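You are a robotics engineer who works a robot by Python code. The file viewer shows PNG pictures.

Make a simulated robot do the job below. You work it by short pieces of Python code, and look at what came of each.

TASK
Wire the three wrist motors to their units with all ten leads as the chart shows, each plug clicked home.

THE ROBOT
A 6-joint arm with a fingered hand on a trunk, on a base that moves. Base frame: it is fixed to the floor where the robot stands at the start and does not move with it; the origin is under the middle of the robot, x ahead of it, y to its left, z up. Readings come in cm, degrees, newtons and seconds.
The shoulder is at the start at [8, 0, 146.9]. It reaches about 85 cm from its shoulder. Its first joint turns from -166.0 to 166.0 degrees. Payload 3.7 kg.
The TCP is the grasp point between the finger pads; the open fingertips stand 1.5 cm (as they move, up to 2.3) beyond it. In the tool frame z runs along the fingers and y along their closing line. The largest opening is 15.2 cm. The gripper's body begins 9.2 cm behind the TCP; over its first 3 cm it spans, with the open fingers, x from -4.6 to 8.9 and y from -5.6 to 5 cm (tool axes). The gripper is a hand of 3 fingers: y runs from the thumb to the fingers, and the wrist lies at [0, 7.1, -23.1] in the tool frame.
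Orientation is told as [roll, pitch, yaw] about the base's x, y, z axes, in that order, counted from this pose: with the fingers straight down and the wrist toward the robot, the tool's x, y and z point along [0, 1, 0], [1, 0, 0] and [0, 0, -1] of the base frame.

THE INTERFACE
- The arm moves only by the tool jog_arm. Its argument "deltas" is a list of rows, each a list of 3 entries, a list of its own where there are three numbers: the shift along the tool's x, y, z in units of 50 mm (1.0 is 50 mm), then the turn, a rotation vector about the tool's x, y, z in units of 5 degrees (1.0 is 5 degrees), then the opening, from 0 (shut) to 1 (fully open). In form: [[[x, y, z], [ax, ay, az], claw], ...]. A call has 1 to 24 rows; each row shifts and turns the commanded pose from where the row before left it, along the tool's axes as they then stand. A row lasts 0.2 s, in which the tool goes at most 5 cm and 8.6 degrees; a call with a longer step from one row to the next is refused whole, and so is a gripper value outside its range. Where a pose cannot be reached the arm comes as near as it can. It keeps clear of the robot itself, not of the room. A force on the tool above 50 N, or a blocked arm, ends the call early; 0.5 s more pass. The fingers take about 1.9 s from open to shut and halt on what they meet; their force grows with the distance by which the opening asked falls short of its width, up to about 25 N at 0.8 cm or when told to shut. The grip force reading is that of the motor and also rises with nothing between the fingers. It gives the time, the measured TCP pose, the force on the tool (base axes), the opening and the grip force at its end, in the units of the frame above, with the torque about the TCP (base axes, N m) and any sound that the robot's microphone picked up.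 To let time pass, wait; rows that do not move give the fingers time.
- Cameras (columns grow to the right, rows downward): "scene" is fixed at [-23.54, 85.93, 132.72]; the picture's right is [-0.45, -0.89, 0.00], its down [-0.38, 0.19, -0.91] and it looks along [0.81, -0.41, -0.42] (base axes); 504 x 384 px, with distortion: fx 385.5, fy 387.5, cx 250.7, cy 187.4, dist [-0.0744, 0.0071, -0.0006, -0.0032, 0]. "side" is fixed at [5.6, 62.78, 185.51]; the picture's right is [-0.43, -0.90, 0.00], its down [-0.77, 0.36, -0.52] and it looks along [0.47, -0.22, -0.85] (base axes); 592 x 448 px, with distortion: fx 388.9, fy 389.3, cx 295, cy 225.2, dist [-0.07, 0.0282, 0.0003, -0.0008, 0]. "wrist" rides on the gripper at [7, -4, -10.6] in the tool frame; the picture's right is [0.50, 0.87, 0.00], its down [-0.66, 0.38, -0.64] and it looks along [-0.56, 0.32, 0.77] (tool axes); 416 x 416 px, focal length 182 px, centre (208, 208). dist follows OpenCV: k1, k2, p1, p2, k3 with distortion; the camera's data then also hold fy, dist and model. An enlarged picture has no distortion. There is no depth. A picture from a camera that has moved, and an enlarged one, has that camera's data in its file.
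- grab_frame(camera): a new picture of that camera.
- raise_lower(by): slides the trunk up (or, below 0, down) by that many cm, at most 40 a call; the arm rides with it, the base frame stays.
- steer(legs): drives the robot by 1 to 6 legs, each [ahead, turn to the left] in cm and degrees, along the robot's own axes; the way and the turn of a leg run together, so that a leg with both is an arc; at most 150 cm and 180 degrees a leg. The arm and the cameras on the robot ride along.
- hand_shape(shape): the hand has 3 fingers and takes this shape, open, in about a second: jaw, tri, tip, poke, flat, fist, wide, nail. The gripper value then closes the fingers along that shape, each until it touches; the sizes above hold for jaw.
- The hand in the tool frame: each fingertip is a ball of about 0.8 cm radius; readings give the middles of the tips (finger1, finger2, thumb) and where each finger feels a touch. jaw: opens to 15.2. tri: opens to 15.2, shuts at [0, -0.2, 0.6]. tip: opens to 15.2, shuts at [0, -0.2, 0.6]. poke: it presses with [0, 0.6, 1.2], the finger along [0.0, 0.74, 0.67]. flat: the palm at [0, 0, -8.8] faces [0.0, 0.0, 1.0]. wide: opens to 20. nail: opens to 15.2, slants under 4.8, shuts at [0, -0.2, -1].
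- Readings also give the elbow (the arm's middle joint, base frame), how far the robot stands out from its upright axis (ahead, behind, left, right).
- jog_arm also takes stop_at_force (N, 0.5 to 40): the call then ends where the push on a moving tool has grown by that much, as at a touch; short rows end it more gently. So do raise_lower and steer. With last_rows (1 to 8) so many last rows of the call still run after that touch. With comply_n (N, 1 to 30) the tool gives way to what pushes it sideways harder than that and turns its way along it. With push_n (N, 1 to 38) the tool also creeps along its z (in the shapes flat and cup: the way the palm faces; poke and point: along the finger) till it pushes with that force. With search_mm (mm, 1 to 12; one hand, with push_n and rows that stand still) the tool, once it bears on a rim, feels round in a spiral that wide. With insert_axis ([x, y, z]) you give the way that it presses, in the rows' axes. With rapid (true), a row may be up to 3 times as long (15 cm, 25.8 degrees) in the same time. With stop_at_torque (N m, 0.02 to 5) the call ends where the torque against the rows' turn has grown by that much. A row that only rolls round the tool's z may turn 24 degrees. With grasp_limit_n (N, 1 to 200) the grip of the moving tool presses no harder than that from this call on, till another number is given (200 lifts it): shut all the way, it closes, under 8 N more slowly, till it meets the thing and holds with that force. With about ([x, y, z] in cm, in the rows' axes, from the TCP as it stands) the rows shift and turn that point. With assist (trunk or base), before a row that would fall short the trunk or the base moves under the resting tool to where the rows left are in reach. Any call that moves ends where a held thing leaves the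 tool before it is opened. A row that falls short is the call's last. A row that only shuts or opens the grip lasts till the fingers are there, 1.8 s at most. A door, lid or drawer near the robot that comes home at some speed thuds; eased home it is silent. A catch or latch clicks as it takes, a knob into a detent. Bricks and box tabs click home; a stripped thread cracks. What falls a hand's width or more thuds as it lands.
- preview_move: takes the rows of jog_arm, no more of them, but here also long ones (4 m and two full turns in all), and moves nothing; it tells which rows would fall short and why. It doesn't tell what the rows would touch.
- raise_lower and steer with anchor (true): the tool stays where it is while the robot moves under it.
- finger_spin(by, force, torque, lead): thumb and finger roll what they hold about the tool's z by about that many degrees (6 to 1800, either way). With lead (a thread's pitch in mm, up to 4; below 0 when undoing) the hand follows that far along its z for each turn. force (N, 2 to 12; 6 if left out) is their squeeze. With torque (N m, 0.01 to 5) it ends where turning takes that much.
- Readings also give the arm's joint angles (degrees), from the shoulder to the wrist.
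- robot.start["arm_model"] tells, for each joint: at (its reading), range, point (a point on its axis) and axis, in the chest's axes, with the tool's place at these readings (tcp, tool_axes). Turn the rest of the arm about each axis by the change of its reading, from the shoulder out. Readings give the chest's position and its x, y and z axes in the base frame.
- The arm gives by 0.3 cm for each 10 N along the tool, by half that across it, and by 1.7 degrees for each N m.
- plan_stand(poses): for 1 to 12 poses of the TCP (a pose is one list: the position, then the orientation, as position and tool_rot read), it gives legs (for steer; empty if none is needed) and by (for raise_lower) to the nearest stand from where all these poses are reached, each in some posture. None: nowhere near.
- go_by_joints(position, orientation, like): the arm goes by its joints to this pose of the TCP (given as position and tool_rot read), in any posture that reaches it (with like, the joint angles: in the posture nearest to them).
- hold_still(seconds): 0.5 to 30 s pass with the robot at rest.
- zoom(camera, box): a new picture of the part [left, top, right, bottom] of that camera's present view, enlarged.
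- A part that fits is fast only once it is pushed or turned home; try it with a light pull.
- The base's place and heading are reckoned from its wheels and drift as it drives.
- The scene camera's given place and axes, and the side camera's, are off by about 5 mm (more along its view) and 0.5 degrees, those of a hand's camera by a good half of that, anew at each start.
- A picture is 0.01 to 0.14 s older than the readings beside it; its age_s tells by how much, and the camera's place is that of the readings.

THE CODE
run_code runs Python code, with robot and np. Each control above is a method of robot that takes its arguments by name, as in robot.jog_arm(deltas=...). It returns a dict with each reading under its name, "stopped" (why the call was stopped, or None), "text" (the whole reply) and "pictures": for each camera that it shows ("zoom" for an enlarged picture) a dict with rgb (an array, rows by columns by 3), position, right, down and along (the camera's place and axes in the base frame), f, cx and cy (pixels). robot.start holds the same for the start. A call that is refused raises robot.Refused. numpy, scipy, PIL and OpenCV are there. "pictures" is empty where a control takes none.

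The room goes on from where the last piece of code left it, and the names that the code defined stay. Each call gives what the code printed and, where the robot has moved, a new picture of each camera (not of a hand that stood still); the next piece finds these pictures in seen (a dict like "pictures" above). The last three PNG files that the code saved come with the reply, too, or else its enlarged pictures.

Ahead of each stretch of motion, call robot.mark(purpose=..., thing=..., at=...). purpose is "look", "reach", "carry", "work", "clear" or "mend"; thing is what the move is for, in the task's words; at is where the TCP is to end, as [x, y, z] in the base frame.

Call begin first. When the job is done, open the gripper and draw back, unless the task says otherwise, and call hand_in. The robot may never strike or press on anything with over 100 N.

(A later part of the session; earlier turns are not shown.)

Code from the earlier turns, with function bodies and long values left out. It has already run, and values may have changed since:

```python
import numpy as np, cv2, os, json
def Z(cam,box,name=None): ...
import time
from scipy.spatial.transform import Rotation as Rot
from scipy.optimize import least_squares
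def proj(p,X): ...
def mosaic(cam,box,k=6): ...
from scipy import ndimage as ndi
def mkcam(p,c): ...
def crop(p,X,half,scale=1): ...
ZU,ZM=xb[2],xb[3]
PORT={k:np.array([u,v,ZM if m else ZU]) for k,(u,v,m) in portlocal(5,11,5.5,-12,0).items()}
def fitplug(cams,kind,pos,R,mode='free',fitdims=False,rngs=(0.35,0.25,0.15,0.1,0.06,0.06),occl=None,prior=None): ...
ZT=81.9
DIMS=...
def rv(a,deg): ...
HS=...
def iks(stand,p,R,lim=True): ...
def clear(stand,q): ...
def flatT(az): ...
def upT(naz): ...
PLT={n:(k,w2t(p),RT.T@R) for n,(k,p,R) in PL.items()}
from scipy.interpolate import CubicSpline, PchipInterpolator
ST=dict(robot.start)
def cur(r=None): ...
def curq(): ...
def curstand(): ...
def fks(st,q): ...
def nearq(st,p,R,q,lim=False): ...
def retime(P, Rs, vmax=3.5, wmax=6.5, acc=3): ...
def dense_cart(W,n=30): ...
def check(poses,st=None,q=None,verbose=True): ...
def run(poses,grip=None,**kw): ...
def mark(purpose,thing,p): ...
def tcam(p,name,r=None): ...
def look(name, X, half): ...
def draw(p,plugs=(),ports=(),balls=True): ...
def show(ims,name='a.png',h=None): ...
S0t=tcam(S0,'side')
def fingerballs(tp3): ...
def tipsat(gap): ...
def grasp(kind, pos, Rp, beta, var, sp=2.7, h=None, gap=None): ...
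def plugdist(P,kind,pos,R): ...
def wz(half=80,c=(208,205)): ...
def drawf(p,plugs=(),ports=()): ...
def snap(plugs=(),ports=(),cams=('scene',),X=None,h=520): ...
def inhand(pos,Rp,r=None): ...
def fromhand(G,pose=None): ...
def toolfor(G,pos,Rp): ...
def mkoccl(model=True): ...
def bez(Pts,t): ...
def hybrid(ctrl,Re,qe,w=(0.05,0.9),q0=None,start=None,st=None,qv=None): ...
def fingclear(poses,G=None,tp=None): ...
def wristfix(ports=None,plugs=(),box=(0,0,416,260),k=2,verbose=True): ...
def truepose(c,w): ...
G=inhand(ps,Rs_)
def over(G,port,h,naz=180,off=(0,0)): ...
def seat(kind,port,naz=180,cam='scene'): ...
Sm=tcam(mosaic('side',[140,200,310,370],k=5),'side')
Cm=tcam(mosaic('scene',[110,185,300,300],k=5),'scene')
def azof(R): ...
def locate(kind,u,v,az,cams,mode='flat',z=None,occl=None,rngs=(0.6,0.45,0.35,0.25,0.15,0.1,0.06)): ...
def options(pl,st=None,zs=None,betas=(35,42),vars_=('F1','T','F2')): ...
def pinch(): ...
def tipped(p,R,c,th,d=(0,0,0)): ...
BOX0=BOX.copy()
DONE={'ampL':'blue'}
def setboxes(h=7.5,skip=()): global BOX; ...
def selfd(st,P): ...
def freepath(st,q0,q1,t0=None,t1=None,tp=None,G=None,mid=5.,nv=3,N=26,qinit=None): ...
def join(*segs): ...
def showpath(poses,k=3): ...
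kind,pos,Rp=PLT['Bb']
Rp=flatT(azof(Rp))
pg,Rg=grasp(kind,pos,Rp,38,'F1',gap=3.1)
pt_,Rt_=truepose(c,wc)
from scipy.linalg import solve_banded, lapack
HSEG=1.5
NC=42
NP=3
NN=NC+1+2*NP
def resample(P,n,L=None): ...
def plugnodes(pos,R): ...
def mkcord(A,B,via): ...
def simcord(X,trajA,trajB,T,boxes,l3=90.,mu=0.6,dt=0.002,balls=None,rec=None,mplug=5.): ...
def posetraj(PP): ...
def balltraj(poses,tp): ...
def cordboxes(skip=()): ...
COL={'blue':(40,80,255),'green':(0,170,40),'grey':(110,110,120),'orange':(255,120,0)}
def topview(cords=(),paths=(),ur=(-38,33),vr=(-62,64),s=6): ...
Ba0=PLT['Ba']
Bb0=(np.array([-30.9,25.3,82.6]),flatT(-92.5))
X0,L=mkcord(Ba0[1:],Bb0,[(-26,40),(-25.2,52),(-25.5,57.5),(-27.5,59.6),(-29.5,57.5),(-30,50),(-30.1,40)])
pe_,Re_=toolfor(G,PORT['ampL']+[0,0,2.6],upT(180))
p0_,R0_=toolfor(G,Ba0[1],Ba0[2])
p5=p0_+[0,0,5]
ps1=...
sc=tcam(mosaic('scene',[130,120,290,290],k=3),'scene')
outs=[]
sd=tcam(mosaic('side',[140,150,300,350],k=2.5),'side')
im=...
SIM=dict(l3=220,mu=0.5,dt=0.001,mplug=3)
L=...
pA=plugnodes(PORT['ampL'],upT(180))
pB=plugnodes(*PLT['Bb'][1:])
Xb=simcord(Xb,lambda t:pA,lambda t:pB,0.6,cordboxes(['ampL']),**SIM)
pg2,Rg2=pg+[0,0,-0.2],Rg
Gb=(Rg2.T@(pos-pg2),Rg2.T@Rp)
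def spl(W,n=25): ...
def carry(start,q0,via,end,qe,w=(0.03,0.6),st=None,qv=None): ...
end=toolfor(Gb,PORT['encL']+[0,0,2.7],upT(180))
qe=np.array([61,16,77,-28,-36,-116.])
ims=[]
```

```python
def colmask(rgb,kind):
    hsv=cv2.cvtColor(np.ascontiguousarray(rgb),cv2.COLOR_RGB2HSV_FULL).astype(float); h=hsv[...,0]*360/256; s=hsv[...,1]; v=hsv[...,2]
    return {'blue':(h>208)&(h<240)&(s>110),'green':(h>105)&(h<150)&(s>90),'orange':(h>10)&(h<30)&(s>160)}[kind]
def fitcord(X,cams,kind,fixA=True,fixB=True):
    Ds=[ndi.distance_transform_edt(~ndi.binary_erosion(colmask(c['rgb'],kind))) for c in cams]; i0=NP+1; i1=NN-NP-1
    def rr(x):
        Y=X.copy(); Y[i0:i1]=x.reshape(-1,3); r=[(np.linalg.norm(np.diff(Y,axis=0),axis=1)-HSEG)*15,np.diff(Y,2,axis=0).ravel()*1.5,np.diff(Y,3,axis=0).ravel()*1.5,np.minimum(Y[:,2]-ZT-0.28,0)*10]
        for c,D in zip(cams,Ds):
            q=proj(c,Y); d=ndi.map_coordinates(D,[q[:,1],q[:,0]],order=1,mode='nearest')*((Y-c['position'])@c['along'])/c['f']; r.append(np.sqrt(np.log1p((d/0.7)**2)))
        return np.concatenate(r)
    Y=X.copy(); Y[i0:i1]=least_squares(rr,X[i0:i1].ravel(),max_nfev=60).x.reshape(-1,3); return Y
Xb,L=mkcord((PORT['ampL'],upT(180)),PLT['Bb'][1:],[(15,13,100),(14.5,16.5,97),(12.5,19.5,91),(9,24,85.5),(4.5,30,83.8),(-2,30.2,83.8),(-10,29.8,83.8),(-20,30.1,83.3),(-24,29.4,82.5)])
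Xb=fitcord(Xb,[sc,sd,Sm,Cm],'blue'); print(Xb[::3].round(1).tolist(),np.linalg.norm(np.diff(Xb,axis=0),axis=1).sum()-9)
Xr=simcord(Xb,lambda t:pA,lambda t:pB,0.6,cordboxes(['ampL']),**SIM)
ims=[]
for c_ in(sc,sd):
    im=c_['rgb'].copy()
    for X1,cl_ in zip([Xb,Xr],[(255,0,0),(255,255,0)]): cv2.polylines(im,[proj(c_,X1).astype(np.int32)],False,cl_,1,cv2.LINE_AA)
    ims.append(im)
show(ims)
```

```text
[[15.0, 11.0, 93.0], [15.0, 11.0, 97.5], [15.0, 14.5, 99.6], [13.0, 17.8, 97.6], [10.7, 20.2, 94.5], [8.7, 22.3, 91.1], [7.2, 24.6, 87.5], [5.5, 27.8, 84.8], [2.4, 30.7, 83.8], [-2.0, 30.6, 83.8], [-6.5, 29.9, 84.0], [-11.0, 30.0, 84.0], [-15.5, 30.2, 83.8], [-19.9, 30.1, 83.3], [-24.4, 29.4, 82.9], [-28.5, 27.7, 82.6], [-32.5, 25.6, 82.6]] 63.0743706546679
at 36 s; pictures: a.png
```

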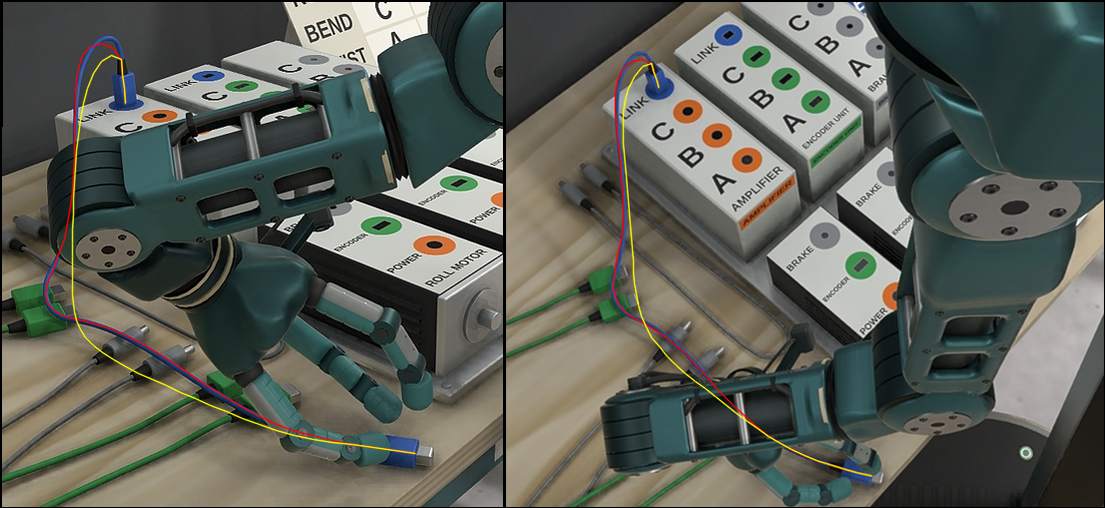

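```python
import inspect
def simcord(X,trajA,trajB,T,boxes,l3=220.,mu=0.5,dt=0.001,balls=None,rec=None,mplug=3.,static=None):
    X=X.copy(); V=np.zeros_like(X); m=np.ones(NN); m[:NP]=m[-NP:]=mplug; rad=np.full(NN,0.28); rad[:NP]=rad[-NP:]=0.7
    kb=np.full(NN-2,981*l3/HSEG**4); kb[:NP]*=2.2; kb[-NP:]*=2.2
    w=1/m
    if trajA is not None: w[:NP+1]=0
    if trajB is not None: w[-NP-1:]=0
    lo=boxes[:,0::2][None]; hi=boxes[:,1::2][None]; ar=np.arange(NN); fr=(w>0)[:,None]; gv=np.array([0,0,-981.])*fr; dg=w[:-1]+w[1:]
    for it in range(int(T/dt)):
        t=it*dt; e0=X[1:]-X[:-1]; e0/=np.sqrt((e0*e0).sum(1))[:,None]; cs=(e0[:-1]*e0[1:]).sum(1); th=np.arccos(np.clip(cs,-0.3,0.99999))
        c=((X[:-2]-2*X[1:-1]+X[2:])*(th/np.sin(th))[:,None]+0.0002*(V[:-2]-2*V[1:-1]+V[2:]))*kb[:,None]; F=np.zeros_like(X); F[:-2]-=c; F[1:-1]+=2*c; F[2:]-=c
        V+=dt*(F*w[:,None]+gv); V*=1-6*dt; Y=X+dt*V
        if trajA is not None: Y[:NP+1]=trajA(t)
        if trajB is not None: Y[-NP-1:]=trajB(t)[::-1]
        e=Y[1:]-Y[:-1]; C=np.sqrt((e*e).sum(1))-HSEG; C[dg==0]=0
        lam=lapack.dptsv(dg+2e-3,-w[1:-1]*cs,C)[2]; g=e0*lam[:,None]; Y[:-1]+=g*w[:-1,None]; Y[1:]-=g*w[1:,None]
        d=np.maximum(lo-Y[:,None],Y[:,None]-hi); dp=np.maximum(d,0); D=np.sqrt((dp*dp).sum(2))+np.minimum(d.max(2),0)
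        k,jj=np.nonzero((D<rad[:,None]+0.05*(np.arange(len(boxes))>0))&fr)
        if len(k):
            pen=rad[k]+0.05*(jj>0)-D[k,jj]; n=Y[k]-np.clip(Y[k],lo[0,jj],hi[0,jj]); nn=np.sqrt((n*n).sum(1)); ins=nn<1e-9
            if ins.any():
                ax=d[k[ins],jj[ins]].argmax(1); e=np.eye(3)[ax]; n[ins]=e*np.sign(((Y[k[ins]]-(lo[0,jj[ins]]+hi[0,jj[ins]])/2)*e).sum(1))[:,None]; nn[ins]=1
            n/=nn[:,None]; pk=np.minimum(pen,0.03); dx=Y[k]-X[k]; dx-=n*(dx*n).sum(1)[:,None]; L=np.sqrt((dx*dx).sum(1))+1e-12
            np.add.at(Y,k,n*pk[:,None]-dx*np.minimum(mu*pk/L,1)[:,None])
        if balls is not None:
            if it%5==0: Bc=balls(t)
            d=Y[:,None]-Bc[None,:,:3]; L=np.sqrt((d*d).sum(2)); pen=np.clip(Bc[None,:,3]+0.28-L,0,0.03)*fr; Y+=(d*(pen/L)[...,None]).sum(1)*0.5
        V=(Y-X)/dt; X=Y
        if rec is not None and it%int(0.2/dt)==0: rec.append(X.copy())
    return X
SIM=dict(l3=250,mu=0.5,dt=0.0007,mplug=3)
Xr=simcord(Xb,lambda t:pA,lambda t:pB,0.8,cordboxes(['ampL']),**SIM); print(Xr[:16:2].round(1).tolist())
ims=[]
for via in ([(-26,28,88),(-10,26,100),(6,12,106),(14,1,102)],[(-26,28,88),(-8,29,98),(14,24,107),(24,12,108),(23,0,104),(16,0,101)],[(-26,30,87),(-8,34,97),(14,28,107),(25,12,110),(25,-5,106),(16,-2,101)]):
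    ps_=retime(*carry((pg2,Rg2),curq(),via,end,qe,w=(0.0,0.65))); c=check(ps_)
    ps_=[(pg2,Rg2)]+ps_+[toolfor(Gb,PORT['encL']+[0,0,h],upT(180)) for h in(2,1,0)]
    rec=[]; X1=simcord(Xr,lambda t:pA,posetraj([fromhand(Gb,x) for x in ps_]),len(ps_)*0.2+1,cordboxes(['ampL']),rec=rec,**SIM)
    ims.append(topview([((170,190,255),x) for x in rec[5::5]]+[('blue',X1)],[[p for p,R in ps_]],vr=(-20,42),s=6))
show(ims)
```

```text
[[15.0, 11.0, 93.0], [15.0, 11.0, 96.0], [14.8, 11.5, 98.9], [13.7, 14.2, 99.3], [12.9, 16.3, 97.4], [12.3, 17.6, 94.7], [11.7, 18.6, 92.0], [11.1, 19.6, 89.2]]
  rows 25 margins [102.  57.  15. 123.   3.  46.] hand 5.2 arm 15.5 maxdq 9 end [  62.   12.   85.  -25.  -35. -117.]
  rows 29 margins [102.  65.  35. 121.   1.  42.] hand 5.2 arm 15.4 maxdq 7 end [  62.   12.   85.  -25.  -35. -117.]
  rows 33 margins [100.  66.  46. 123.   2.  48.] hand 5.0 arm 15.1 maxdq 8 end [  62.   12.   85.  -25.  -35. -117.]
at 36 s; pictures: a.png
```

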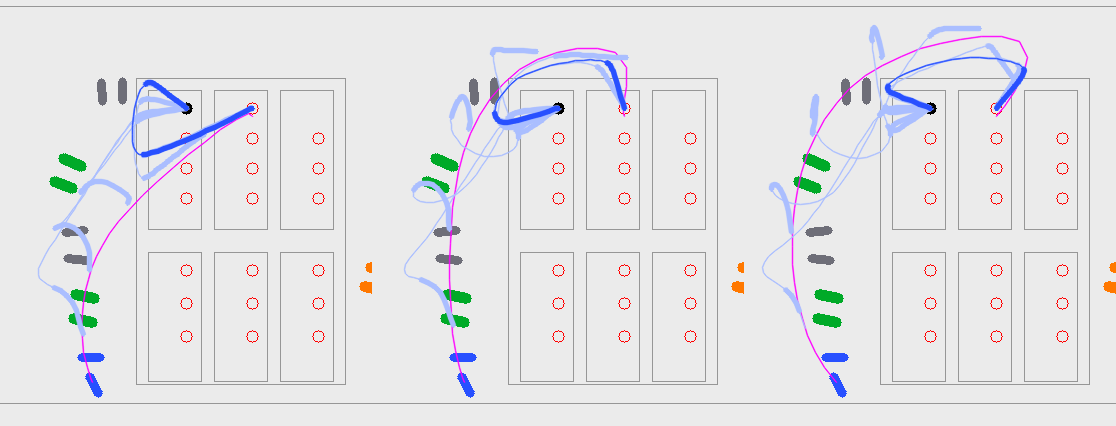

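```python
def descend_close(pg,Rg,t,gap_touch,corr=np.zeros(3),f=3):
    p,R=cur(); tgt=pg-corr
    poses=retime(*dense_cart([(p,R),(tgt+[0,0,0.2],Rg)]),vmax=0.5,acc=1)+[(tgt+[0,0,z],Rg) for z in(0.02,-0.13,-0.28,-0.43)]
    r=run(poses,stop_at_force=f); print('   below plan',(cur()[0]+corr-pg).round(2))
    return r
def shut(gap_touch,dz=-0.1):
    p,R=cur(); p2=p+[0,0,dz]
    r=run([(p2,R)]*4,grip=[gap_touch/15.2,0,0,0]); print(r['fingertips']); return r
corr=pt_-cur()[0]
r=descend_close(pg,Rg,Rp[:,2],2.3,corr)
if abs((cur()[0]+corr-pg)[2]+0.15)<0.3:
    r=shut(2.3)
    V=snap([PLT['Bb']],h=420)
```

```text
t=38.5 tcp [-30.59  26.74  84.1 ] F [0.4 0.1 1.6] gap 3.12 ff 0.1 q [  -6   -1   73  -24 -108 -117] zc 146.84 | touch: [-, -, [-0.44, -2.54, 1.47]] ; joints allow a turn about the tool's z of: [10.0, -50.0] ; stopped in row 8: the force on the tool changed by as much as was asked; the commanded pose now lies on the row's line, as far along as the tool got
   left [-0.14 -0.1  -0.38] 0.61
   below plan [ 0.14  0.1  -0.05]
t=39.8 tcp [-30.58  26.73  83.86] F [-0.4  0.5  1.4] gap 2.36 ff 17.9 q [  -6   -1   73  -24 -108 -116] zc 146.84 | mean force: [-0.12, 0.08, 0.71] ; touch: [[-0.28, -0.08, 0.52], [-1.02, 0.35, 0.43], [-0.21, -1.21, 0.42]] ; joints allow a turn about the tool's z of: [20.0, -50.0]
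   left [-0.01  0.01  0.14] 0.22
[[0.08, 0.1, -0.29], [-1.46, 0.77, 0.42], [-0.05, -1.8, 0.46]]
at 40 s; pictures: scene, wrist, side, a.png
```

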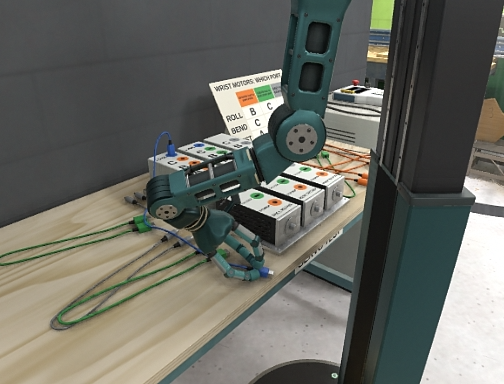

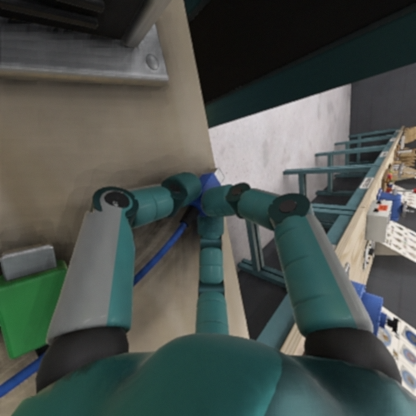

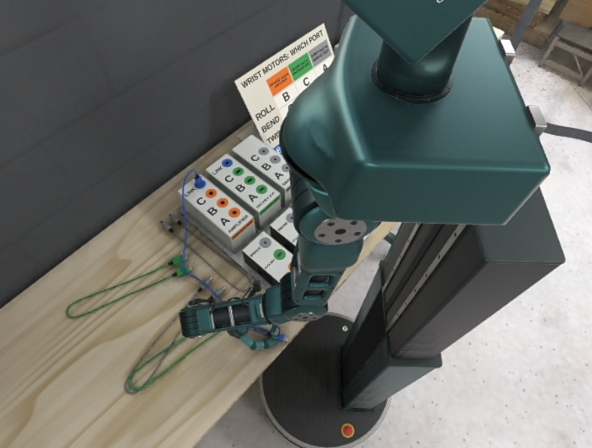

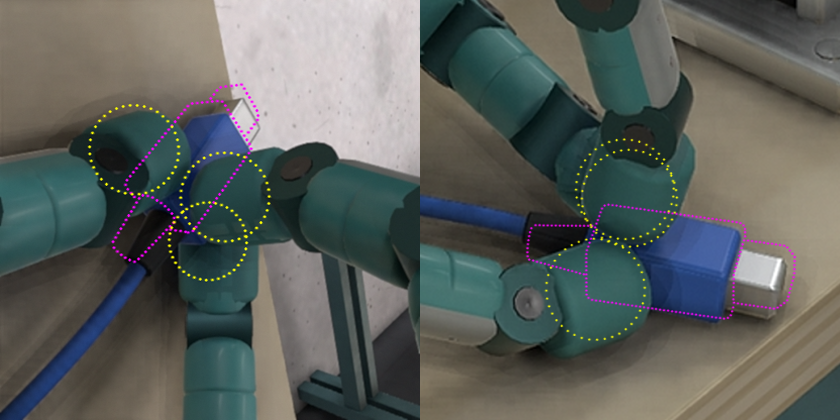

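```python
def fithand(kind,V,pos,R,rngs=(0.45,0.35,0.25,0.2,0.15,0.1,0.06,0.06),name='a.png',ports=()):
    ps,Rs_,_,e=fitplug(list(V.values()),kind,pos,R,occl=mkoccl(),rngs=rngs)
    print('  fit moved',(R.T@(ps-pos)).round(2),np.degrees(Rot.from_matrix(R.T@Rs_).as_rotvec()).round(1),'res %.3f'%e)
    if name: show([draw(p,[(kind,ps,Rs_)],ports,False) for p in V.values()],name,h=450)
    return ps,Rs_
ps,Rs_=fithand('blue',V,pos,Rp); G=inhand(ps,Rs_)
def handinfo(G):
    T=np.array(ST['fingertips']); L=(T-G[0])@G[1]; print('  tips in plug frame',L.round(2).tolist(),'beta %.0f'%np.degrees(np.arccos(G[1][2,2])))
handinfo(G)
end=toolfor(G,PORT['encL']+[0,0,2.7],upT(180))
poses=retime(*carry(cur(),curq(),[(-26.5,30,86.3),(-8,34,97),(14,28,107),(25,12,110),(25,-6,106),(16,-2.5,101.5)],end,qe,w=(0.0,0.65)),vmax=4); c=check(poses); showpath(poses,2); print(fingclear(poses[2:-2]))
```

```text
fit moved [-0.31  0.05 -0.14] [ 6.1 -0.7 -1.9] res 0.015
  tips in plug frame [[0.1, 1.24, -2.5], [-1.2, -0.02, -2.42], [1.73, 0.0, -2.44]] beta 32
  rows 30 margins [100.  66.  50. 123.   1.  48.] hand 4.8 arm 14.6 maxdq 11 end [  60.   16.   83.  -28.  -43. -117.]
   [[-30, 28, 84], [-25, 31, 87], [-19, 33, 91], [-12, 34, 95], [-5, 34, 98], [2, 33, 102], [9, 31, 105], [15, 27, 107], [20, 22, 109], [24, 15, 110], [26, 8, 110], [27, 0, 108], [25, -6, 106], [18, -4, 103], [14, -1, 99]]
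2.34
at 40 s; pictures: a.png
```

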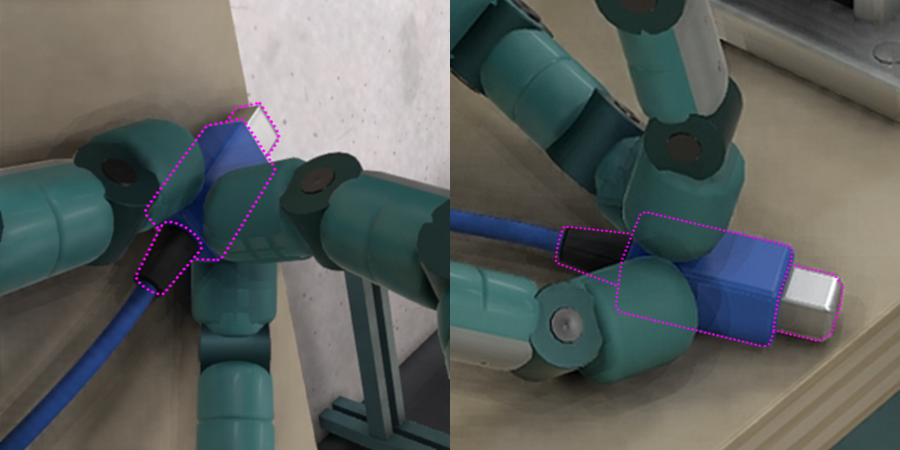

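```python
def fit24(dense,vmax=3.8,wmax=7,acc=3):
    for v,w_,a in[(vmax,wmax,acc),(4.3,7.8,3),(4.6,8.2,2.5),(4.9,8.45,2)]:
        ps_=retime(*dense,vmax=v,wmax=w_,acc=a)
        if len(ps_)<=24: return ps_
    return retime(*dense,vmax=4.5,wmax=8,acc=2.5)
poses=fit24(carry(cur(),curq(),[(-26.5,30,86),(-8,33,96),(14,27,107),(24.5,12,110),(24.5,-5,106),(16,-2.2,101.5)],end,qe,w=(0.0,0.62))); c=check(poses)
def measure(kind,port,G,naz=180,cams=('scene',),name='a.png'):
    c,wc=wristfix(); pt_,Rt_=truepose(c,wc); X=PORT[port]+[0,0,3.5]
    V={'wrist':mkcam(wz(62),c)}
    for cm in cams: V[cm]=crop(look(cm,X,6),X,120,2)
    ps,Rs_=fithand(kind,V,*fromhand(G,(pt_,Rt_)),ports=[port],name=name)
    print('  true-reading',(pt_-cur()[0]).round(2),'plug-port',(ps-PORT[port]).round(2),'tilt/yaw',np.degrees(Rot.from_matrix(Rs_@upT(naz).T).as_rotvec()).round(1))
    return inhand(ps,Rs_),V
if c['m']>0.5:
    mark('carry','blue lead, second plug',end[0])
    r=run(poses); print(r['fingertips'])
    G,V=measure('blue','encL',G)
```

```text
rows 23 margins [101.  67.  46. 121.   3.  49.] hand 5.3 arm 15.3 maxdq 11 end [  60.   16.   83.  -28.  -43. -117.]
t=44.9 tcp [ 1.404e+01 -8.000e-02  9.770e+01] F [1.1 0.3 0. ] gap 2.2 ff 17.2 q [  60   16   83  -28  -43 -117] zc 146.95 | touch: [[-0.51, 0.12, 0.41], [-1.12, 0.32, 0.41], [-0.32, -1.31, 0.45]] ; joints allow a turn about the tool's z of: [320.0, -30.0]
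   left [-0.03 -0.08  0.2 ] 0.27
[[0.0, -0.04, -0.3], [-1.3, 0.81, 0.44], [0.02, -1.77, 0.55]]
cam fix [ 0.14 -0.11 -0.11  0.28 -0.39  0.06] res 0.007 n 224
  fit moved [ 0.13 -0.29  0.11] [ 1.2  0.5 -0.6] res 0.012
  true-reading [ 0.18 -0.07 -0.01] plug-port [ 0.52 -0.1   2.38] tilt/yaw [-0.1 -1.5  0.8]
at 45 s; pictures: scene, wrist, side, a.png
```

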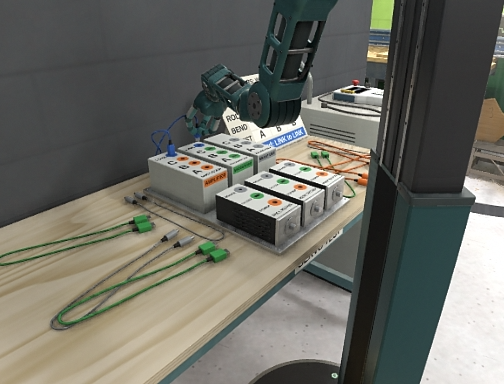

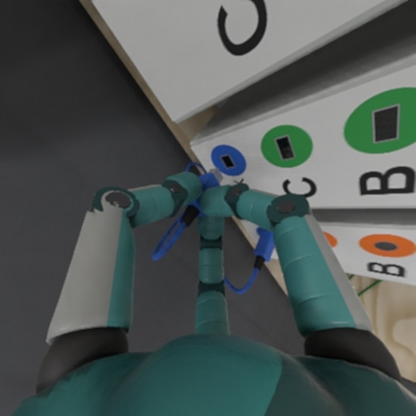

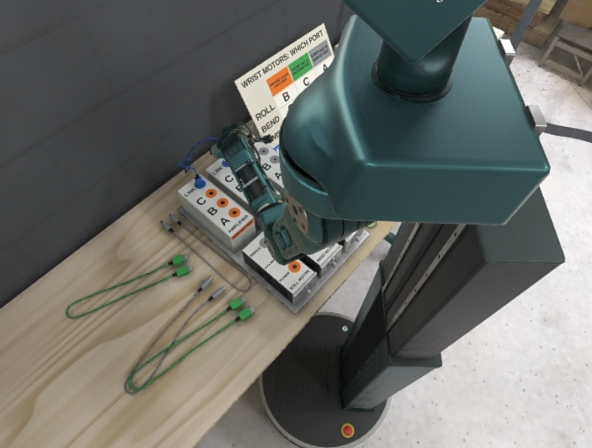

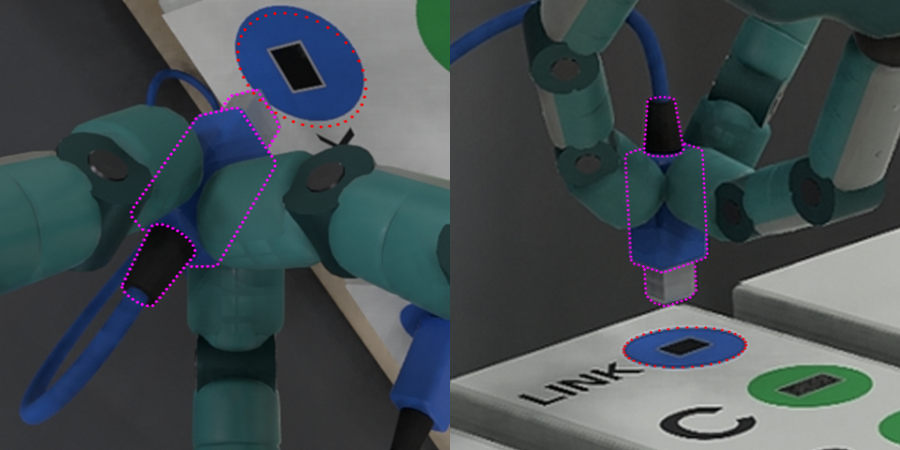

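```python
def samepose(p,ref):
    q=dict(p); q.update({k:ref[k] for k in('position','right','down','along')}); return q
def measure(kind,port,G,naz=180,cams=('scene',),name='a.png',rngs=(0.45,0.35,0.25,0.2,0.15,0.1,0.06,0.06)):
    V={}; X=PORT[port]+[0,0,3.5]
    for cm in cams: V[cm]=crop(look(cm,X,6),X,120,2)
    w=wz(62); w=wz(62)
    c,wc=wristfix(); pt_,Rt_=truepose(c,wc); V['wrist']=samepose(w,wc)
    ps,Rs_=fithand(kind,V,*fromhand(G,(pt_,Rt_)),ports=[port],name=name,rngs=rngs)
    print('  true-reading',(pt_-cur()[0]).round(2),'plug-port',(ps-PORT[port]).round(2),'tilt/yaw',np.degrees(Rot.from_matrix(Rs_@upT(naz).T).as_rotvec()).round(1))
    return inhand(ps,Rs_),V
G,V=measure('blue','encL',G)
g=robot.grab_frame(camera='wrist'); print({k:g[k] for k in g if k not in('pictures','text')}, ST['position'])
```

```text
cam fix [ 0.15  0.05 -0.08  0.34 -0.39  0.06] res 0.006 n 227
  fit moved [-0.01  0.3  -0.08] [ 0.  -0.   2.1] res 0.009
  true-reading [0.19 0.1  0.02] plug-port [0.43 0.02 2.48] tilt/yaw [ 0.3 -1.9 -1.2]
{'stopped': None, 'taken': ''} [84.35, 45.95, 97.95]
at 46 s; pictures: a.png
```

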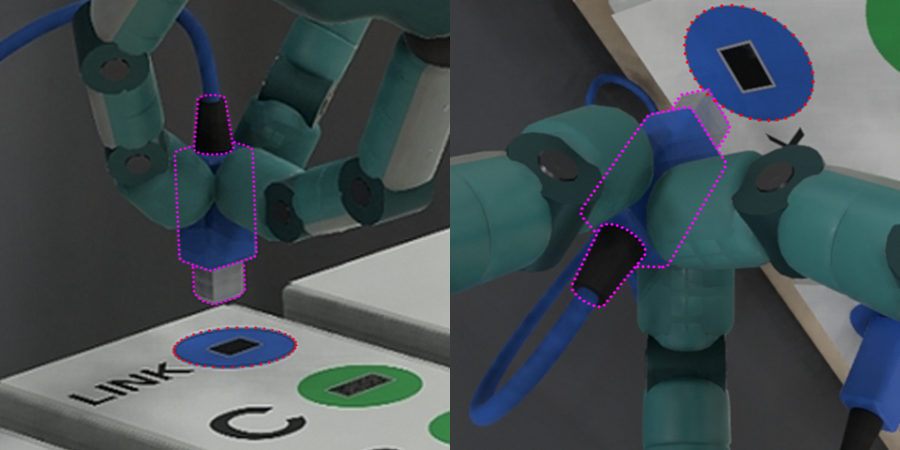

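```python
def Fz(r=None):
    return (r or ST)['force'][2]
def insert(kind,port,G,naz=180,what=''):
    mark('work',what,over(G,port,0,naz)[0])
    poses=retime(*dense_cart([cur(),over(G,port,1.6,naz)]),vmax=0.6,wmax=2,acc=1)+[over(G,port,h,naz) for h in np.arange(1.45,0.39,-0.175)]
    r=run(poses,stop_at_force=5); d=fromhand(G)[0]-PORT[port]; print('   plug-port',d.round(2))
    if d[2]>0.85: print('   NOT ENTERED'); return False
    return press(G,port)
def press(G,port,fmax=16):
    p,R=cur(); h=(fromhand(G)[0]-PORT[port])[2]; tot=h+0.6; n=int(np.ceil(tot/0.2))
    r=run([(p+[0,0,-tot*(i+1)/n],R) for i in range(n)],stop_at_force=fmax); print('   plug-port',(fromhand(G)[0]-PORT[port]).round(2))
    return 'snap' in r['text'] or 'click' in r['text']
def pull(G,port,f=2.5):
    p,R=cur(); d=(max(Fz(),0)+f)/14.
    r=run([(p+[0,0,d*x],R) for x in(0.4,0.75,1,1,1)]); print('   plug-port',(fromhand(G)[0]-PORT[port]).round(2)); return r
ok=insert('blue','encL',G,what='blue lead, plug into the encoder unit LINK port')
if ok: pull(G,'encL')
show([seat('blue','encL')[1]])
```

```text
t=48.1 tcp [ 1.391e+01 -6.000e-02  9.585e+01] F [-1.3 -0.5  2.7] gap 2.17 ff 25.4 q [  61   16   79  -28  -40 -118] zc 146.86 | touch: [[-0.36, 0.13, 0.6], [-1.11, 0.36, 0.39], [-0.15, -1.28, 0.58]] ; joints allow a turn about the tool's z of: [320.0, -30.0]
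   left [-0.21 -0.06 -0.18] 0.41
   plug-port [0.23 0.06 0.59]
t=49.8 tcp [1.379e+01 2.000e-02 9.518e+01] F [-1.2 -0.1  9.7] gap 2.24 ff 25.2 q [  61   16   77  -29  -38 -116] zc 146.82 | touch: [[-0.36, -0.18, 0.53], [-1.08, 0.32, 0.51], [-0.22, -1.37, 0.37]] ; joints allow a turn about the tool's z of: [320.0, -30.0] ; heard: snap
   left [ 0.12 -0.08 -0.52] 0.22
   plug-port [ 0.12  0.14 -0.07]
t=51.3 tcp [13.75 -0.15 95.15] F [-0.6 -0.3 -2.7] gap 2.19 ff 24.9 q [  61   16   78  -28  -40 -117] zc 146.9 | mean force: [-0.18, 0.13, -2.33] ; touch: [[-0.4, -0.1, 0.44], [-1.06, 0.26, 0.48], [-0.23, -1.27, 0.32]] ; joints allow a turn about the tool's z of: [320.0, -30.0]
   left [0.04 0.17 0.9 ] 0.84
   plug-port [ 0.04 -0.02 -0.12]
at 51 s; pictures: scene, wrist, side, a.png
```

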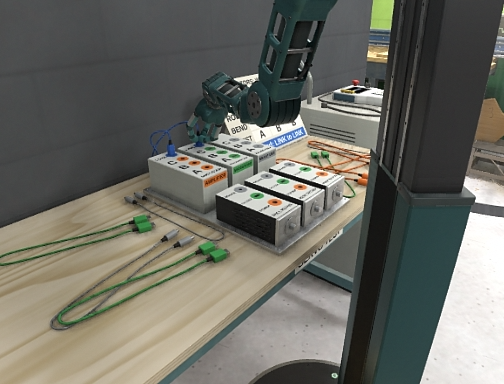

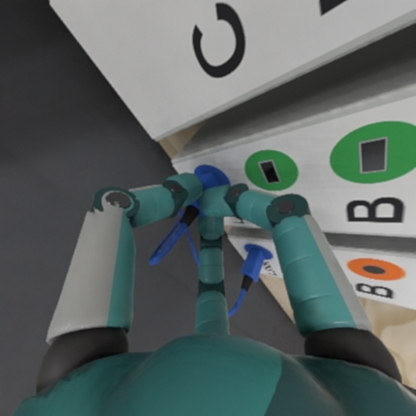

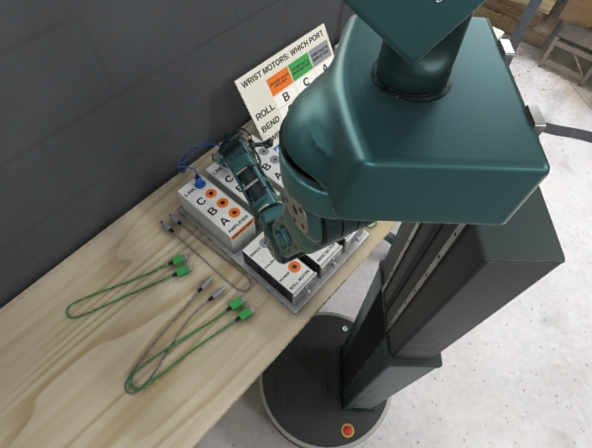

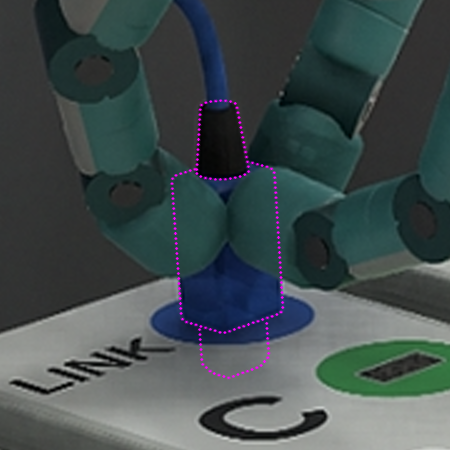

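```python
DONE['encL']='blue'
a=Z('scene',[115,110,225,210]); b=Z('side',[150,115,260,240])
c_=crop(S0t,np.array([-15,-40,82.5]),340,1.0)
show([a['rgb'],b['rgb']],'a.png'); show([c_['rgb'][40:620]],'b.png',h=870)
print(os.cpu_count(),len(os.sched_getaffinity(0)))
```

```text
2 2
at 51 s; pictures: a.png, b.png
```

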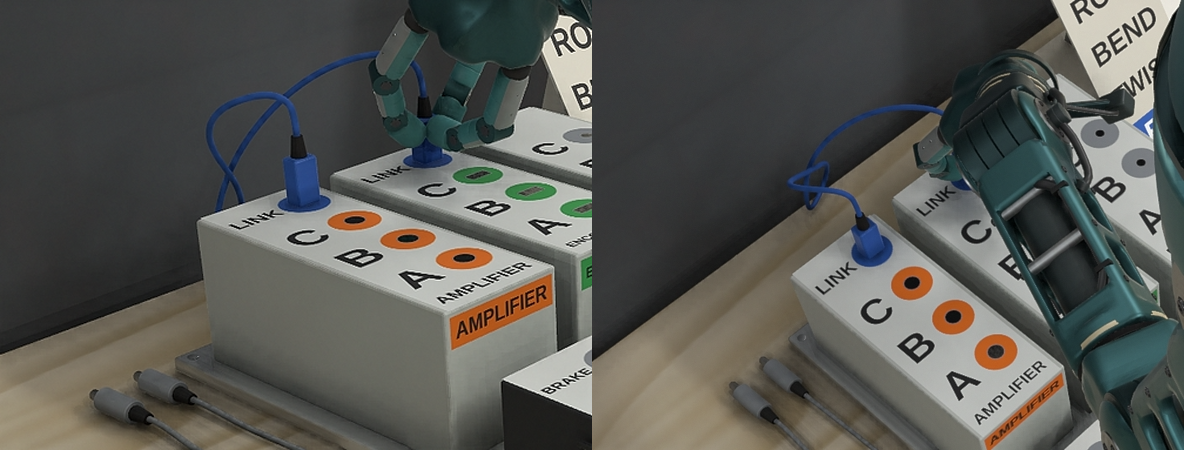

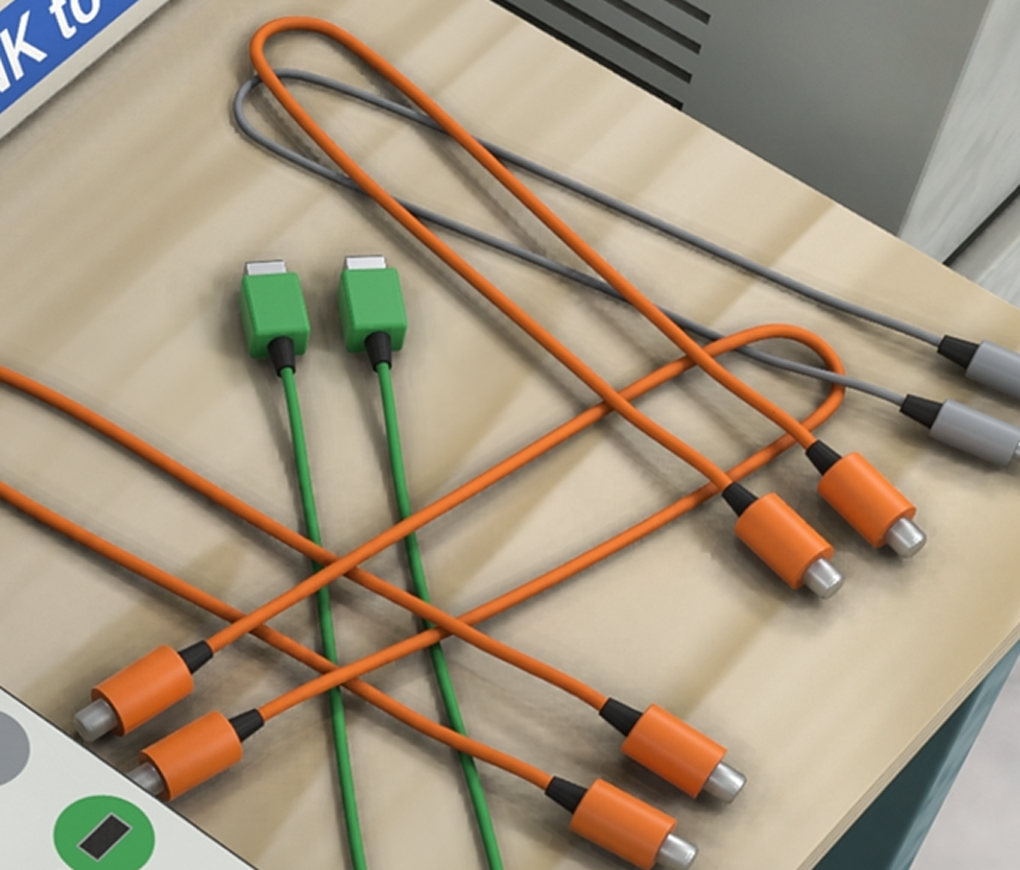

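```python
def simcord(X,trajA,trajB,T,boxes,k1=250.,ky=0.2,k2=60.,mu=0.5,dt=0.0007,balls=None,rec=None,mplug=3.,K0=None):
    X=X.copy(); V=np.zeros_like(X); m=np.ones(NN); m[:NP]=m[-NP:]=mplug; rad=np.full(NN,0.28); rad[:NP]=rad[-NP:]=0.75
    sc_=np.full(NN-2,981/HSEG**4); a1=np.full(NN-2,k1); a2=np.full(NN-2,k2)
    a1[:NP-1]=a1[-NP+1:]=0; a2[:NP-1]=a2[-NP+1:]=700; a1[[NP-1,-NP]]*=2; a2[[NP-1,-NP]]*=2
    a1=(a1*sc_)[:,None]; a2=(a2*sc_)[:,None]; ymax=ky*HSEG**2
    w=1/m
    if trajA is not None: w[:NP+1]=0
    if trajB is not None: w[-NP-1:]=0
    lo=boxes[:,0::2][None]; hi=boxes[:,1::2][None]; fr=(w>0)[:,None]; gv=np.array([0,0,-981.])*fr; dg=w[:-1]+w[1:]; ex=rad[:,None]+0.05*(np.arange(len(boxes))>0)
    for it in range(int(T/dt)):
        t=it*dt; e0=X[1:]-X[:-1]; e0/=np.sqrt((e0*e0).sum(1))[:,None]; cs=(e0[:-1]*e0[1:]).sum(1); th=np.arccos(np.clip(cs,-0.3,0.99999))
        K=(e0[1:]-e0[:-1])*(HSEG*th/np.sin(th))[:,None]
        if K0 is None: K0=K*(1+k2/k1)
        tt=e0[1:]+e0[:-1]; tt/=np.sqrt((tt*tt).sum(1))[:,None]+1e-9; K0=K0-tt*(K0*tt).sum(1)[:,None]
        E=K-K0; En=np.sqrt((E*E).sum(1))+1e-12; E*=np.minimum(1,ymax/En)[:,None]; K0=K-E
        c=E*a1+K*a2+0.0002*(V[:-2]-2*V[1:-1]+V[2:])*(a1+a2); F=np.zeros_like(X); F[:-2]-=c; F[1:-1]+=2*c; F[2:]-=c
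        V+=dt*(F*w[:,None]+gv); V*=1-6*dt; Y=X+dt*V
        if trajA is not None: Y[:NP+1]=trajA(t)
        if trajB is not None: Y[-NP-1:]=trajB(t)[::-1]
        e=Y[1:]-Y[:-1]; C=np.sqrt((e*e).sum(1))-HSEG; C[dg==0]=0
        lam=lapack.dptsv(dg+2e-3,-w[1:-1]*cs,C)[2]; g=e0*lam[:,None]; Y[:-1]+=g*w[:-1,None]; Y[1:]-=g*w[1:,None]
        if it%10==0:
            d=np.maximum(lo-Y[:,None],Y[:,None]-hi).max(2); kc,jc=np.nonzero((d<ex+0.8)&fr); lc=lo[0,jc]; hc=hi[0,jc]; ec=ex[kc,jc]
        if len(kc):
            Yc=Y[kc]; n=Yc-np.minimum(np.maximum(Yc,lc),hc); nn=np.sqrt((n*n).sum(1)); s=(nn<ec)&(nn>1e-9); k=kc[s]
            n=n[s]/nn[s,None]; pk=np.minimum(ec[s]-nn[s],0.03); dx=Y[k]-X[k]; dx-=n*(dx*n).sum(1)[:,None]; L=np.sqrt((dx*dx).sum(1))+1e-12
            np.add.at(Y,k,n*pk[:,None]-dx*np.minimum(mu*pk/L,1)[:,None])
        if balls is not None:
            if it%5==0: Bc=balls(t)
            d=Y[:,None]-Bc[None,:,:3]; L=np.sqrt((d*d).sum(2)); pen=np.clip(Bc[None,:,3]+0.28-L,0,0.03)*fr; Y+=(d*(pen/L)[...,None]).sum(1)*0.5
        V=(Y-X)/dt; X=Y
        if rec is not None and it%int(0.2/dt)==0: rec.append(X.copy())
    return X
trj=posetraj([fromhand((R0_.T@(Ba0[1]-p0_),R0_.T@Ba0[2]),x) for x in ps1[:7]]+[(a+np.array([0,0,0.]),b) for a,b in [fromhand((R0_.T@(Ba0[1]-p0_),R0_.T@Ba0[2]),x) for x in ps1[7:]]])
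outs=[]
for k1,ky,k2,mu in[(250,0.2,60,0.5),(250,0.1,120,0.5),(300,0.4,30,0.5),(200,0.1,200,0.4),(300,0.25,150,0.4)]:
    t_=time.time(); X1=simcord(X0,trj,None,len(ps1)*0.2+1,cordboxes(['ampL','encL']),k1=k1,ky=ky,k2=k2,mu=mu); outs.append(X1)
    print(k1,ky,k2,mu,round(time.time()-t_,1),X1[-1].round(1),azof(np.stack([X1[-1]-X1[-4]]*3,1)).round(),X1[:,2].max().round(1),np.linalg.norm(X1-Xb,axis=1).mean().round(1))
show([topview([('blue',Xb)]+[(c_,X1) for c_,X1 in zip([(255,0,0),(200,200,0),(255,0,255),(0,200,200),(0,0,0)],outs)],vr=(0,62),s=7)])
```

```text
250 0.2 60 0.5 2.8 [-33.4  27.2  82.6] -158.0 98.8 2.7
250 0.1 120 0.5 2.8 [-33.2  27.   82.6] -153.0 98.7 3.0
300 0.4 30 0.5 2.6 [-33.6  27.6  82.6] -168.0 98.9 2.6
200 0.1 200 0.4 3.1 [-33.3  27.2  82.6] -156.0 99.1 2.8
300 0.25 150 0.4 2.7 [-33.6  27.6  82.6] -169.0 99.3 2.2
at 51 s; pictures: a.png
```

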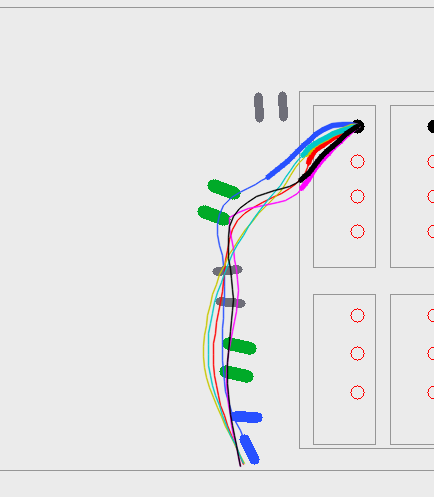

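```python
PS=[dict(k1=300,ky=0.25,k2=150,mu=0.4),dict(k1=250,ky=0.2,k2=60,mu=0.5)]
for n in('Ba','Bb'): PLT.pop(n,None)
VIA={'Y2':[(-6.6,38),(-8,48),(-9.8,57),(-12.3,61.5),(-15,58),(-14.2,52),(-11.8,45),(-10,38)],
'Y1':[(8,24.9),(-5,24.6),(-13,24.4),(-15.8,22.3),(-13,20),(-3,20.3),(8,21.2)],
'G2':[(-14.8,35),(-12.5,45),(-10.8,55),(-12.8,60),(-15.3,56),(-17,46),(-19,36)],
'G1':[(9.5,39),(13.3,49),(16.8,57.5),(15.3,61.2),(12.3,58),(8.8,49),(5.2,39)]}
def cord0(lead,first='a'):
    A,B=PLT[lead+'a'][1:],PLT[lead+'b'][1:]; X,L=mkcord(A,B,VIA[lead])
    return X if first=='a' else X[::-1].copy()
for l in VIA: print(l,round(mkcord(PLT[l+'a'][1:],PLT[l+'b'][1:],VIA[l])[1],1))
def plugpath(pl,via,port,naz=180,w=(0.05,0.75),v=3.8,h=2.7):
    pos,R=pl[1:]; P=spl([pos,pos+[0,0,1.5]]+list(via)+[PORT[port]+[0,0,h+3],PORT[port]+[0,0,h]]); s=np.r_[0,np.cumsum(np.linalg.norm(np.diff(P,axis=0),axis=1))]; s/=s[-1]
    x=np.clip((s-w[0])/(w[1]-w[0]),0,1); rvv=Rot.from_matrix(R.T@upT(naz)).as_rotvec()
    return [(pos,R)]+retime(P,Rot.from_matrix(R)*Rot.from_rotvec(np.outer(x,rvv)),vmax=v)+[(PORT[port]+[0,0,z],upT(naz)) for z in(2,1,0)]
def endinfo(X): 
    t=X[-1]-X[-4]; return X[-1].round(1).tolist(),round(float(np.degrees(np.arctan2(t[1],t[0])))),round(float(np.degrees(np.arcsin(t[2]/np.linalg.norm(t)))))
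def sim1(X,pp,fixed=None,ps=PS,skip=()):
    pf=None if fixed is None else (lambda t,a=plugnodes(PORT[fixed],upT(180)):a)
    return [simcord(X,posetraj(pp),pf,len(pp)*0.2+0.8,cordboxes(list(skip)+[fixed]),**p) for p in ps]
ims=[]
for lead,first,port,via in[('Y2','a','bendB',[(-6,24,92),(-9,12,97)]),('Y2','b','bendB',[(-10,24,92),(-11,12,97)]),('Y2','a','rollB',[(-6,25,90),(-9,18,96)]),('Y1','a','rollB',[(12,26,90),(-2,22,97)])]:
    pp=plugpath(PLT[lead+first],via,port); o=sim1(cord0(lead,first),pp); print(lead,first,port,[endinfo(x) for x in o])
    ims.append(topview([((0,0,0),o[0]),((150,0,150),o[1])],[[p for p,R in pp]],vr=(-16,55),s=5))
show(ims)
```

```text
Y2 61.6
Y1 63.3
G2 60.9
G1 61.1
Y2 a bendB [([-22.7, 25.7, 82.6], -129, 0), ([-8.0, 28.0, 82.6], -47, 0)]
Y2 b bendB [([4.4, 26.7, 82.6], -65, 0), ([-6.9, 28.4, 82.6], -126, 0)]
Y2 a rollB [([-13.6, 24.9, 82.6], -76, 0), ([-7.9, 28.0, 82.6], -57, 0)]
Y1 a rollB [([19.3, 21.2, 82.6], -3, 0), ([19.3, 21.6, 82.6], 2, 0)]
at 51 s; pictures: a.png
```

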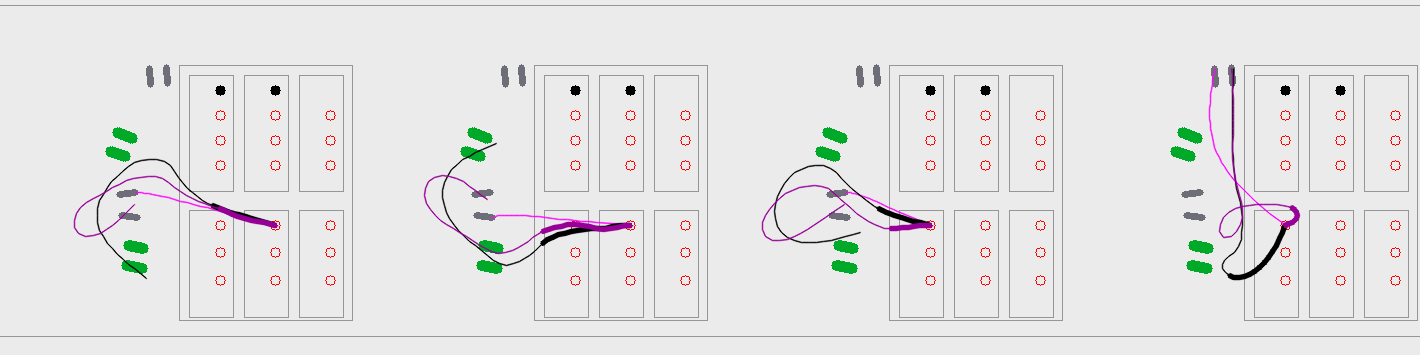

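```python
def gpose(pl,beta,var='F1',gap=3.0,yaw=0,lat=0,sp=2.7):
    kind,pos,R=pl; c=pos-sp*R[:,2]; R2=rv([0,0,1],yaw)@R
    return grasp(kind,c+sp*R2[:,2]+lat*R2[:,0],R2,beta,var,sp=sp,gap=gap)
def interf(name,p,R,gap,others=None):
    B=fingerballs(tipsat(gap)); P=B[:,:3]@R.T+p; o={}
    for n,pl in PLT.items():
        d=[float((x-B[:,3]).min()) for x in plugdist(P,*pl)]
        if min(d)<0.6: o[n]=np.round(d,2).tolist()
    return o
st=curstand()
for beta in(35,40):
  for yaw,lat in[(0,0),(0,0.3),(-8,0.3),(-15,0.3)]:
    p,R=gpose(PLT['Y2a'],beta,gap=2.9,yaw=yaw,lat=lat); print(beta,yaw,lat,interf('Y2a',p,R,2.9),[q.round().astype(int).tolist() for q in iks(st,p,R)])
for port,naz in[('bendB',180),('bendB',160),('bendB',200),('brkC',180),('brkC',200)]:
    print(port,naz,[(q.round().astype(int).tolist(),np.round(clear(st,q),1).tolist()) for q in iks(st,*grasp('grey',PORT[port]+[0,0,1],upT(naz),33,'F1'))])
```

```text
35 0 0 {'Y2a': [0.36, 0.76], 'Y2b': [-0.15, -0.74]} [[-7, 18, 45, -51, -64, -162]]
35 0 0.3 {'Y2a': [0.06, 0.47], 'Y2b': [0.11, -0.51]} [[-7, 19, 44, -51, -64, -162]]
35 -8 0.3 {'Y2a': [0.04, 0.4], 'Y2b': [0.4, -0.26]} [[-5, 26, 31, -52, -65, -153]]
35 -15 0.3 {'Y2a': [-0.01, 0.34], 'Y2b': [0.59, 0.07]} []
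40 0 0 {'Y2a': [0.36, 0.76], 'Y2b': [-0.14, -0.62]} [[-5, 14, 55, -46, -64, -167]]
40 0 0.3 {'Y2a': [0.06, 0.47], 'Y2b': [0.12, -0.41]} [[-5, 14, 54, -46, -63, -167]]
40 -8 0.3 {'Y2a': [0.04, 0.4], 'Y2b': [0.4, -0.2]} [[-3, 19, 47, -47, -66, -160]]
40 -15 0.3 {'Y2a': [-0.01, 0.34], 'Y2b': [0.59, 0.11]} [[-2, 24, 38, -47, -67, -153]]
bendB 180 [([98, -22, 113, -150, 34, -3], [8.2, 16.1])]
bendB 160 [([76, -25, 115, -37, -36, -105], [8.2, 16.1]), ([76, -25, 115, 143, 36, 75], [8.2, 16.1])]
bendB 200 [([109, -14, 107, 53, -57, 147], [8.2, 16.1])]
brkC 180 [([79, 17, 78, 0, -33, -148], [8.2, 16.1])]
brkC 200 [([87, 24, 67, 40, -39, 165], [8.2, 16.2]), ([87, 24, 67, -140, 39, -15], [8.2, 16.2])]
at 51 s; pictures: none, as the robot has not moved
```

```python
def release_rows(naz=180,back=2.2,up=1.8):
    p,R=cur(); n=np.array([np.cos(np.radians(naz)),np.sin(np.radians(naz)),0])
    return [(p+[0,0,-0.1],R),(p+[0,0,-0.1],R),(p+[0,0,0.1]+0.1*n,R)],(p+[0,0,0.1]+0.1*n,R),(p+back*n+[0,0,up],R)
def goto_from_port(target,qguess,gap,naz=180,t1=(0,0,-1),mid=4,relgap=2.9,qinit=None):
    st=curstand(); rel,a,b=release_rows(naz); q1=nearq(st,*b,curq()); q2=nearq(st,*target,np.array(qguess,float)); setboxes()
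    n=np.array([np.cos(np.radians(naz)),np.sin(np.radians(naz)),0.9])
    seg=freepath(st,q1,q2,t0=n,t1=t1,tp=tipsat(gap),mid=mid,qinit=qinit)
    ps_=retime(*join(dense_cart([a,b]),seg),vmax=4.0,wmax=7.5); poses=rel+ps_
    c=check(poses); showpath(poses); print('   finger clearance',fingclear(poses[6:-3],tp=tipsat(gap)))
    g=np.r_[[relgap]*6,[gap]*(len(poses)-6)]/15.2
    return poses,g,c
pl=PLT['Y2a']; pg,Rg=gpose(pl,38,gap=2.9,yaw=-8,lat=0.25); t=pl[2][:,2]; side=pl[2][:,0]
pb=pg-3.0*t+0.45*side+[0,0,0.9]
poses,g,c=goto_from_port((pb,Rg),[-4,20,45,-48,-66,-158],2.9,t1=(0,0.3,-1))
if c['m']>1.5:
    mark('clear','blue lead, second plug',poses[5][0]); 
    mark('reach','grey lead for the BEND motor, first plug',pg)
    r=run(poses,grip=g)
    w=tcam(mosaic('wrist',[110,90,310,290],k=3),'wrist'); sc=crop(look('scene',cur()[0],6),cur()[0],130,2.3)
    show([drawf(w,[PLT['Y2a'],PLT['Y2b'],PLT['G1b']]),seat('blue','encL')[1]],h=500)
```

```text
rows 22 margins [103.  78.  33. 116.  28.  18.] hand 2.6 arm 15.0 maxdq 11 end [  -7.   27.   35.  -48.  -67. -154.]
   [[14, 0, 95], [13, 0, 96], [7, 4, 100], [6, 12, 100], [3, 21, 98], [-1, 28, 94], [-4, 32, 88], [-5, 33, 85]]
   finger clearance 3.92
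t=56.2 tcp [-5.31 33.27 85.27] F [-0.1 -0.1  0.6] gap 3.06 ff 0.1 q [  -8   27   34  -49  -67 -154] zc 146.9 | joints allow a turn about the tool's z of: [10.0, -10.0]
   left [-0.08 -0.13 -0.26] 0.37
at 56 s; pictures: scene, wrist, side, a.png
```

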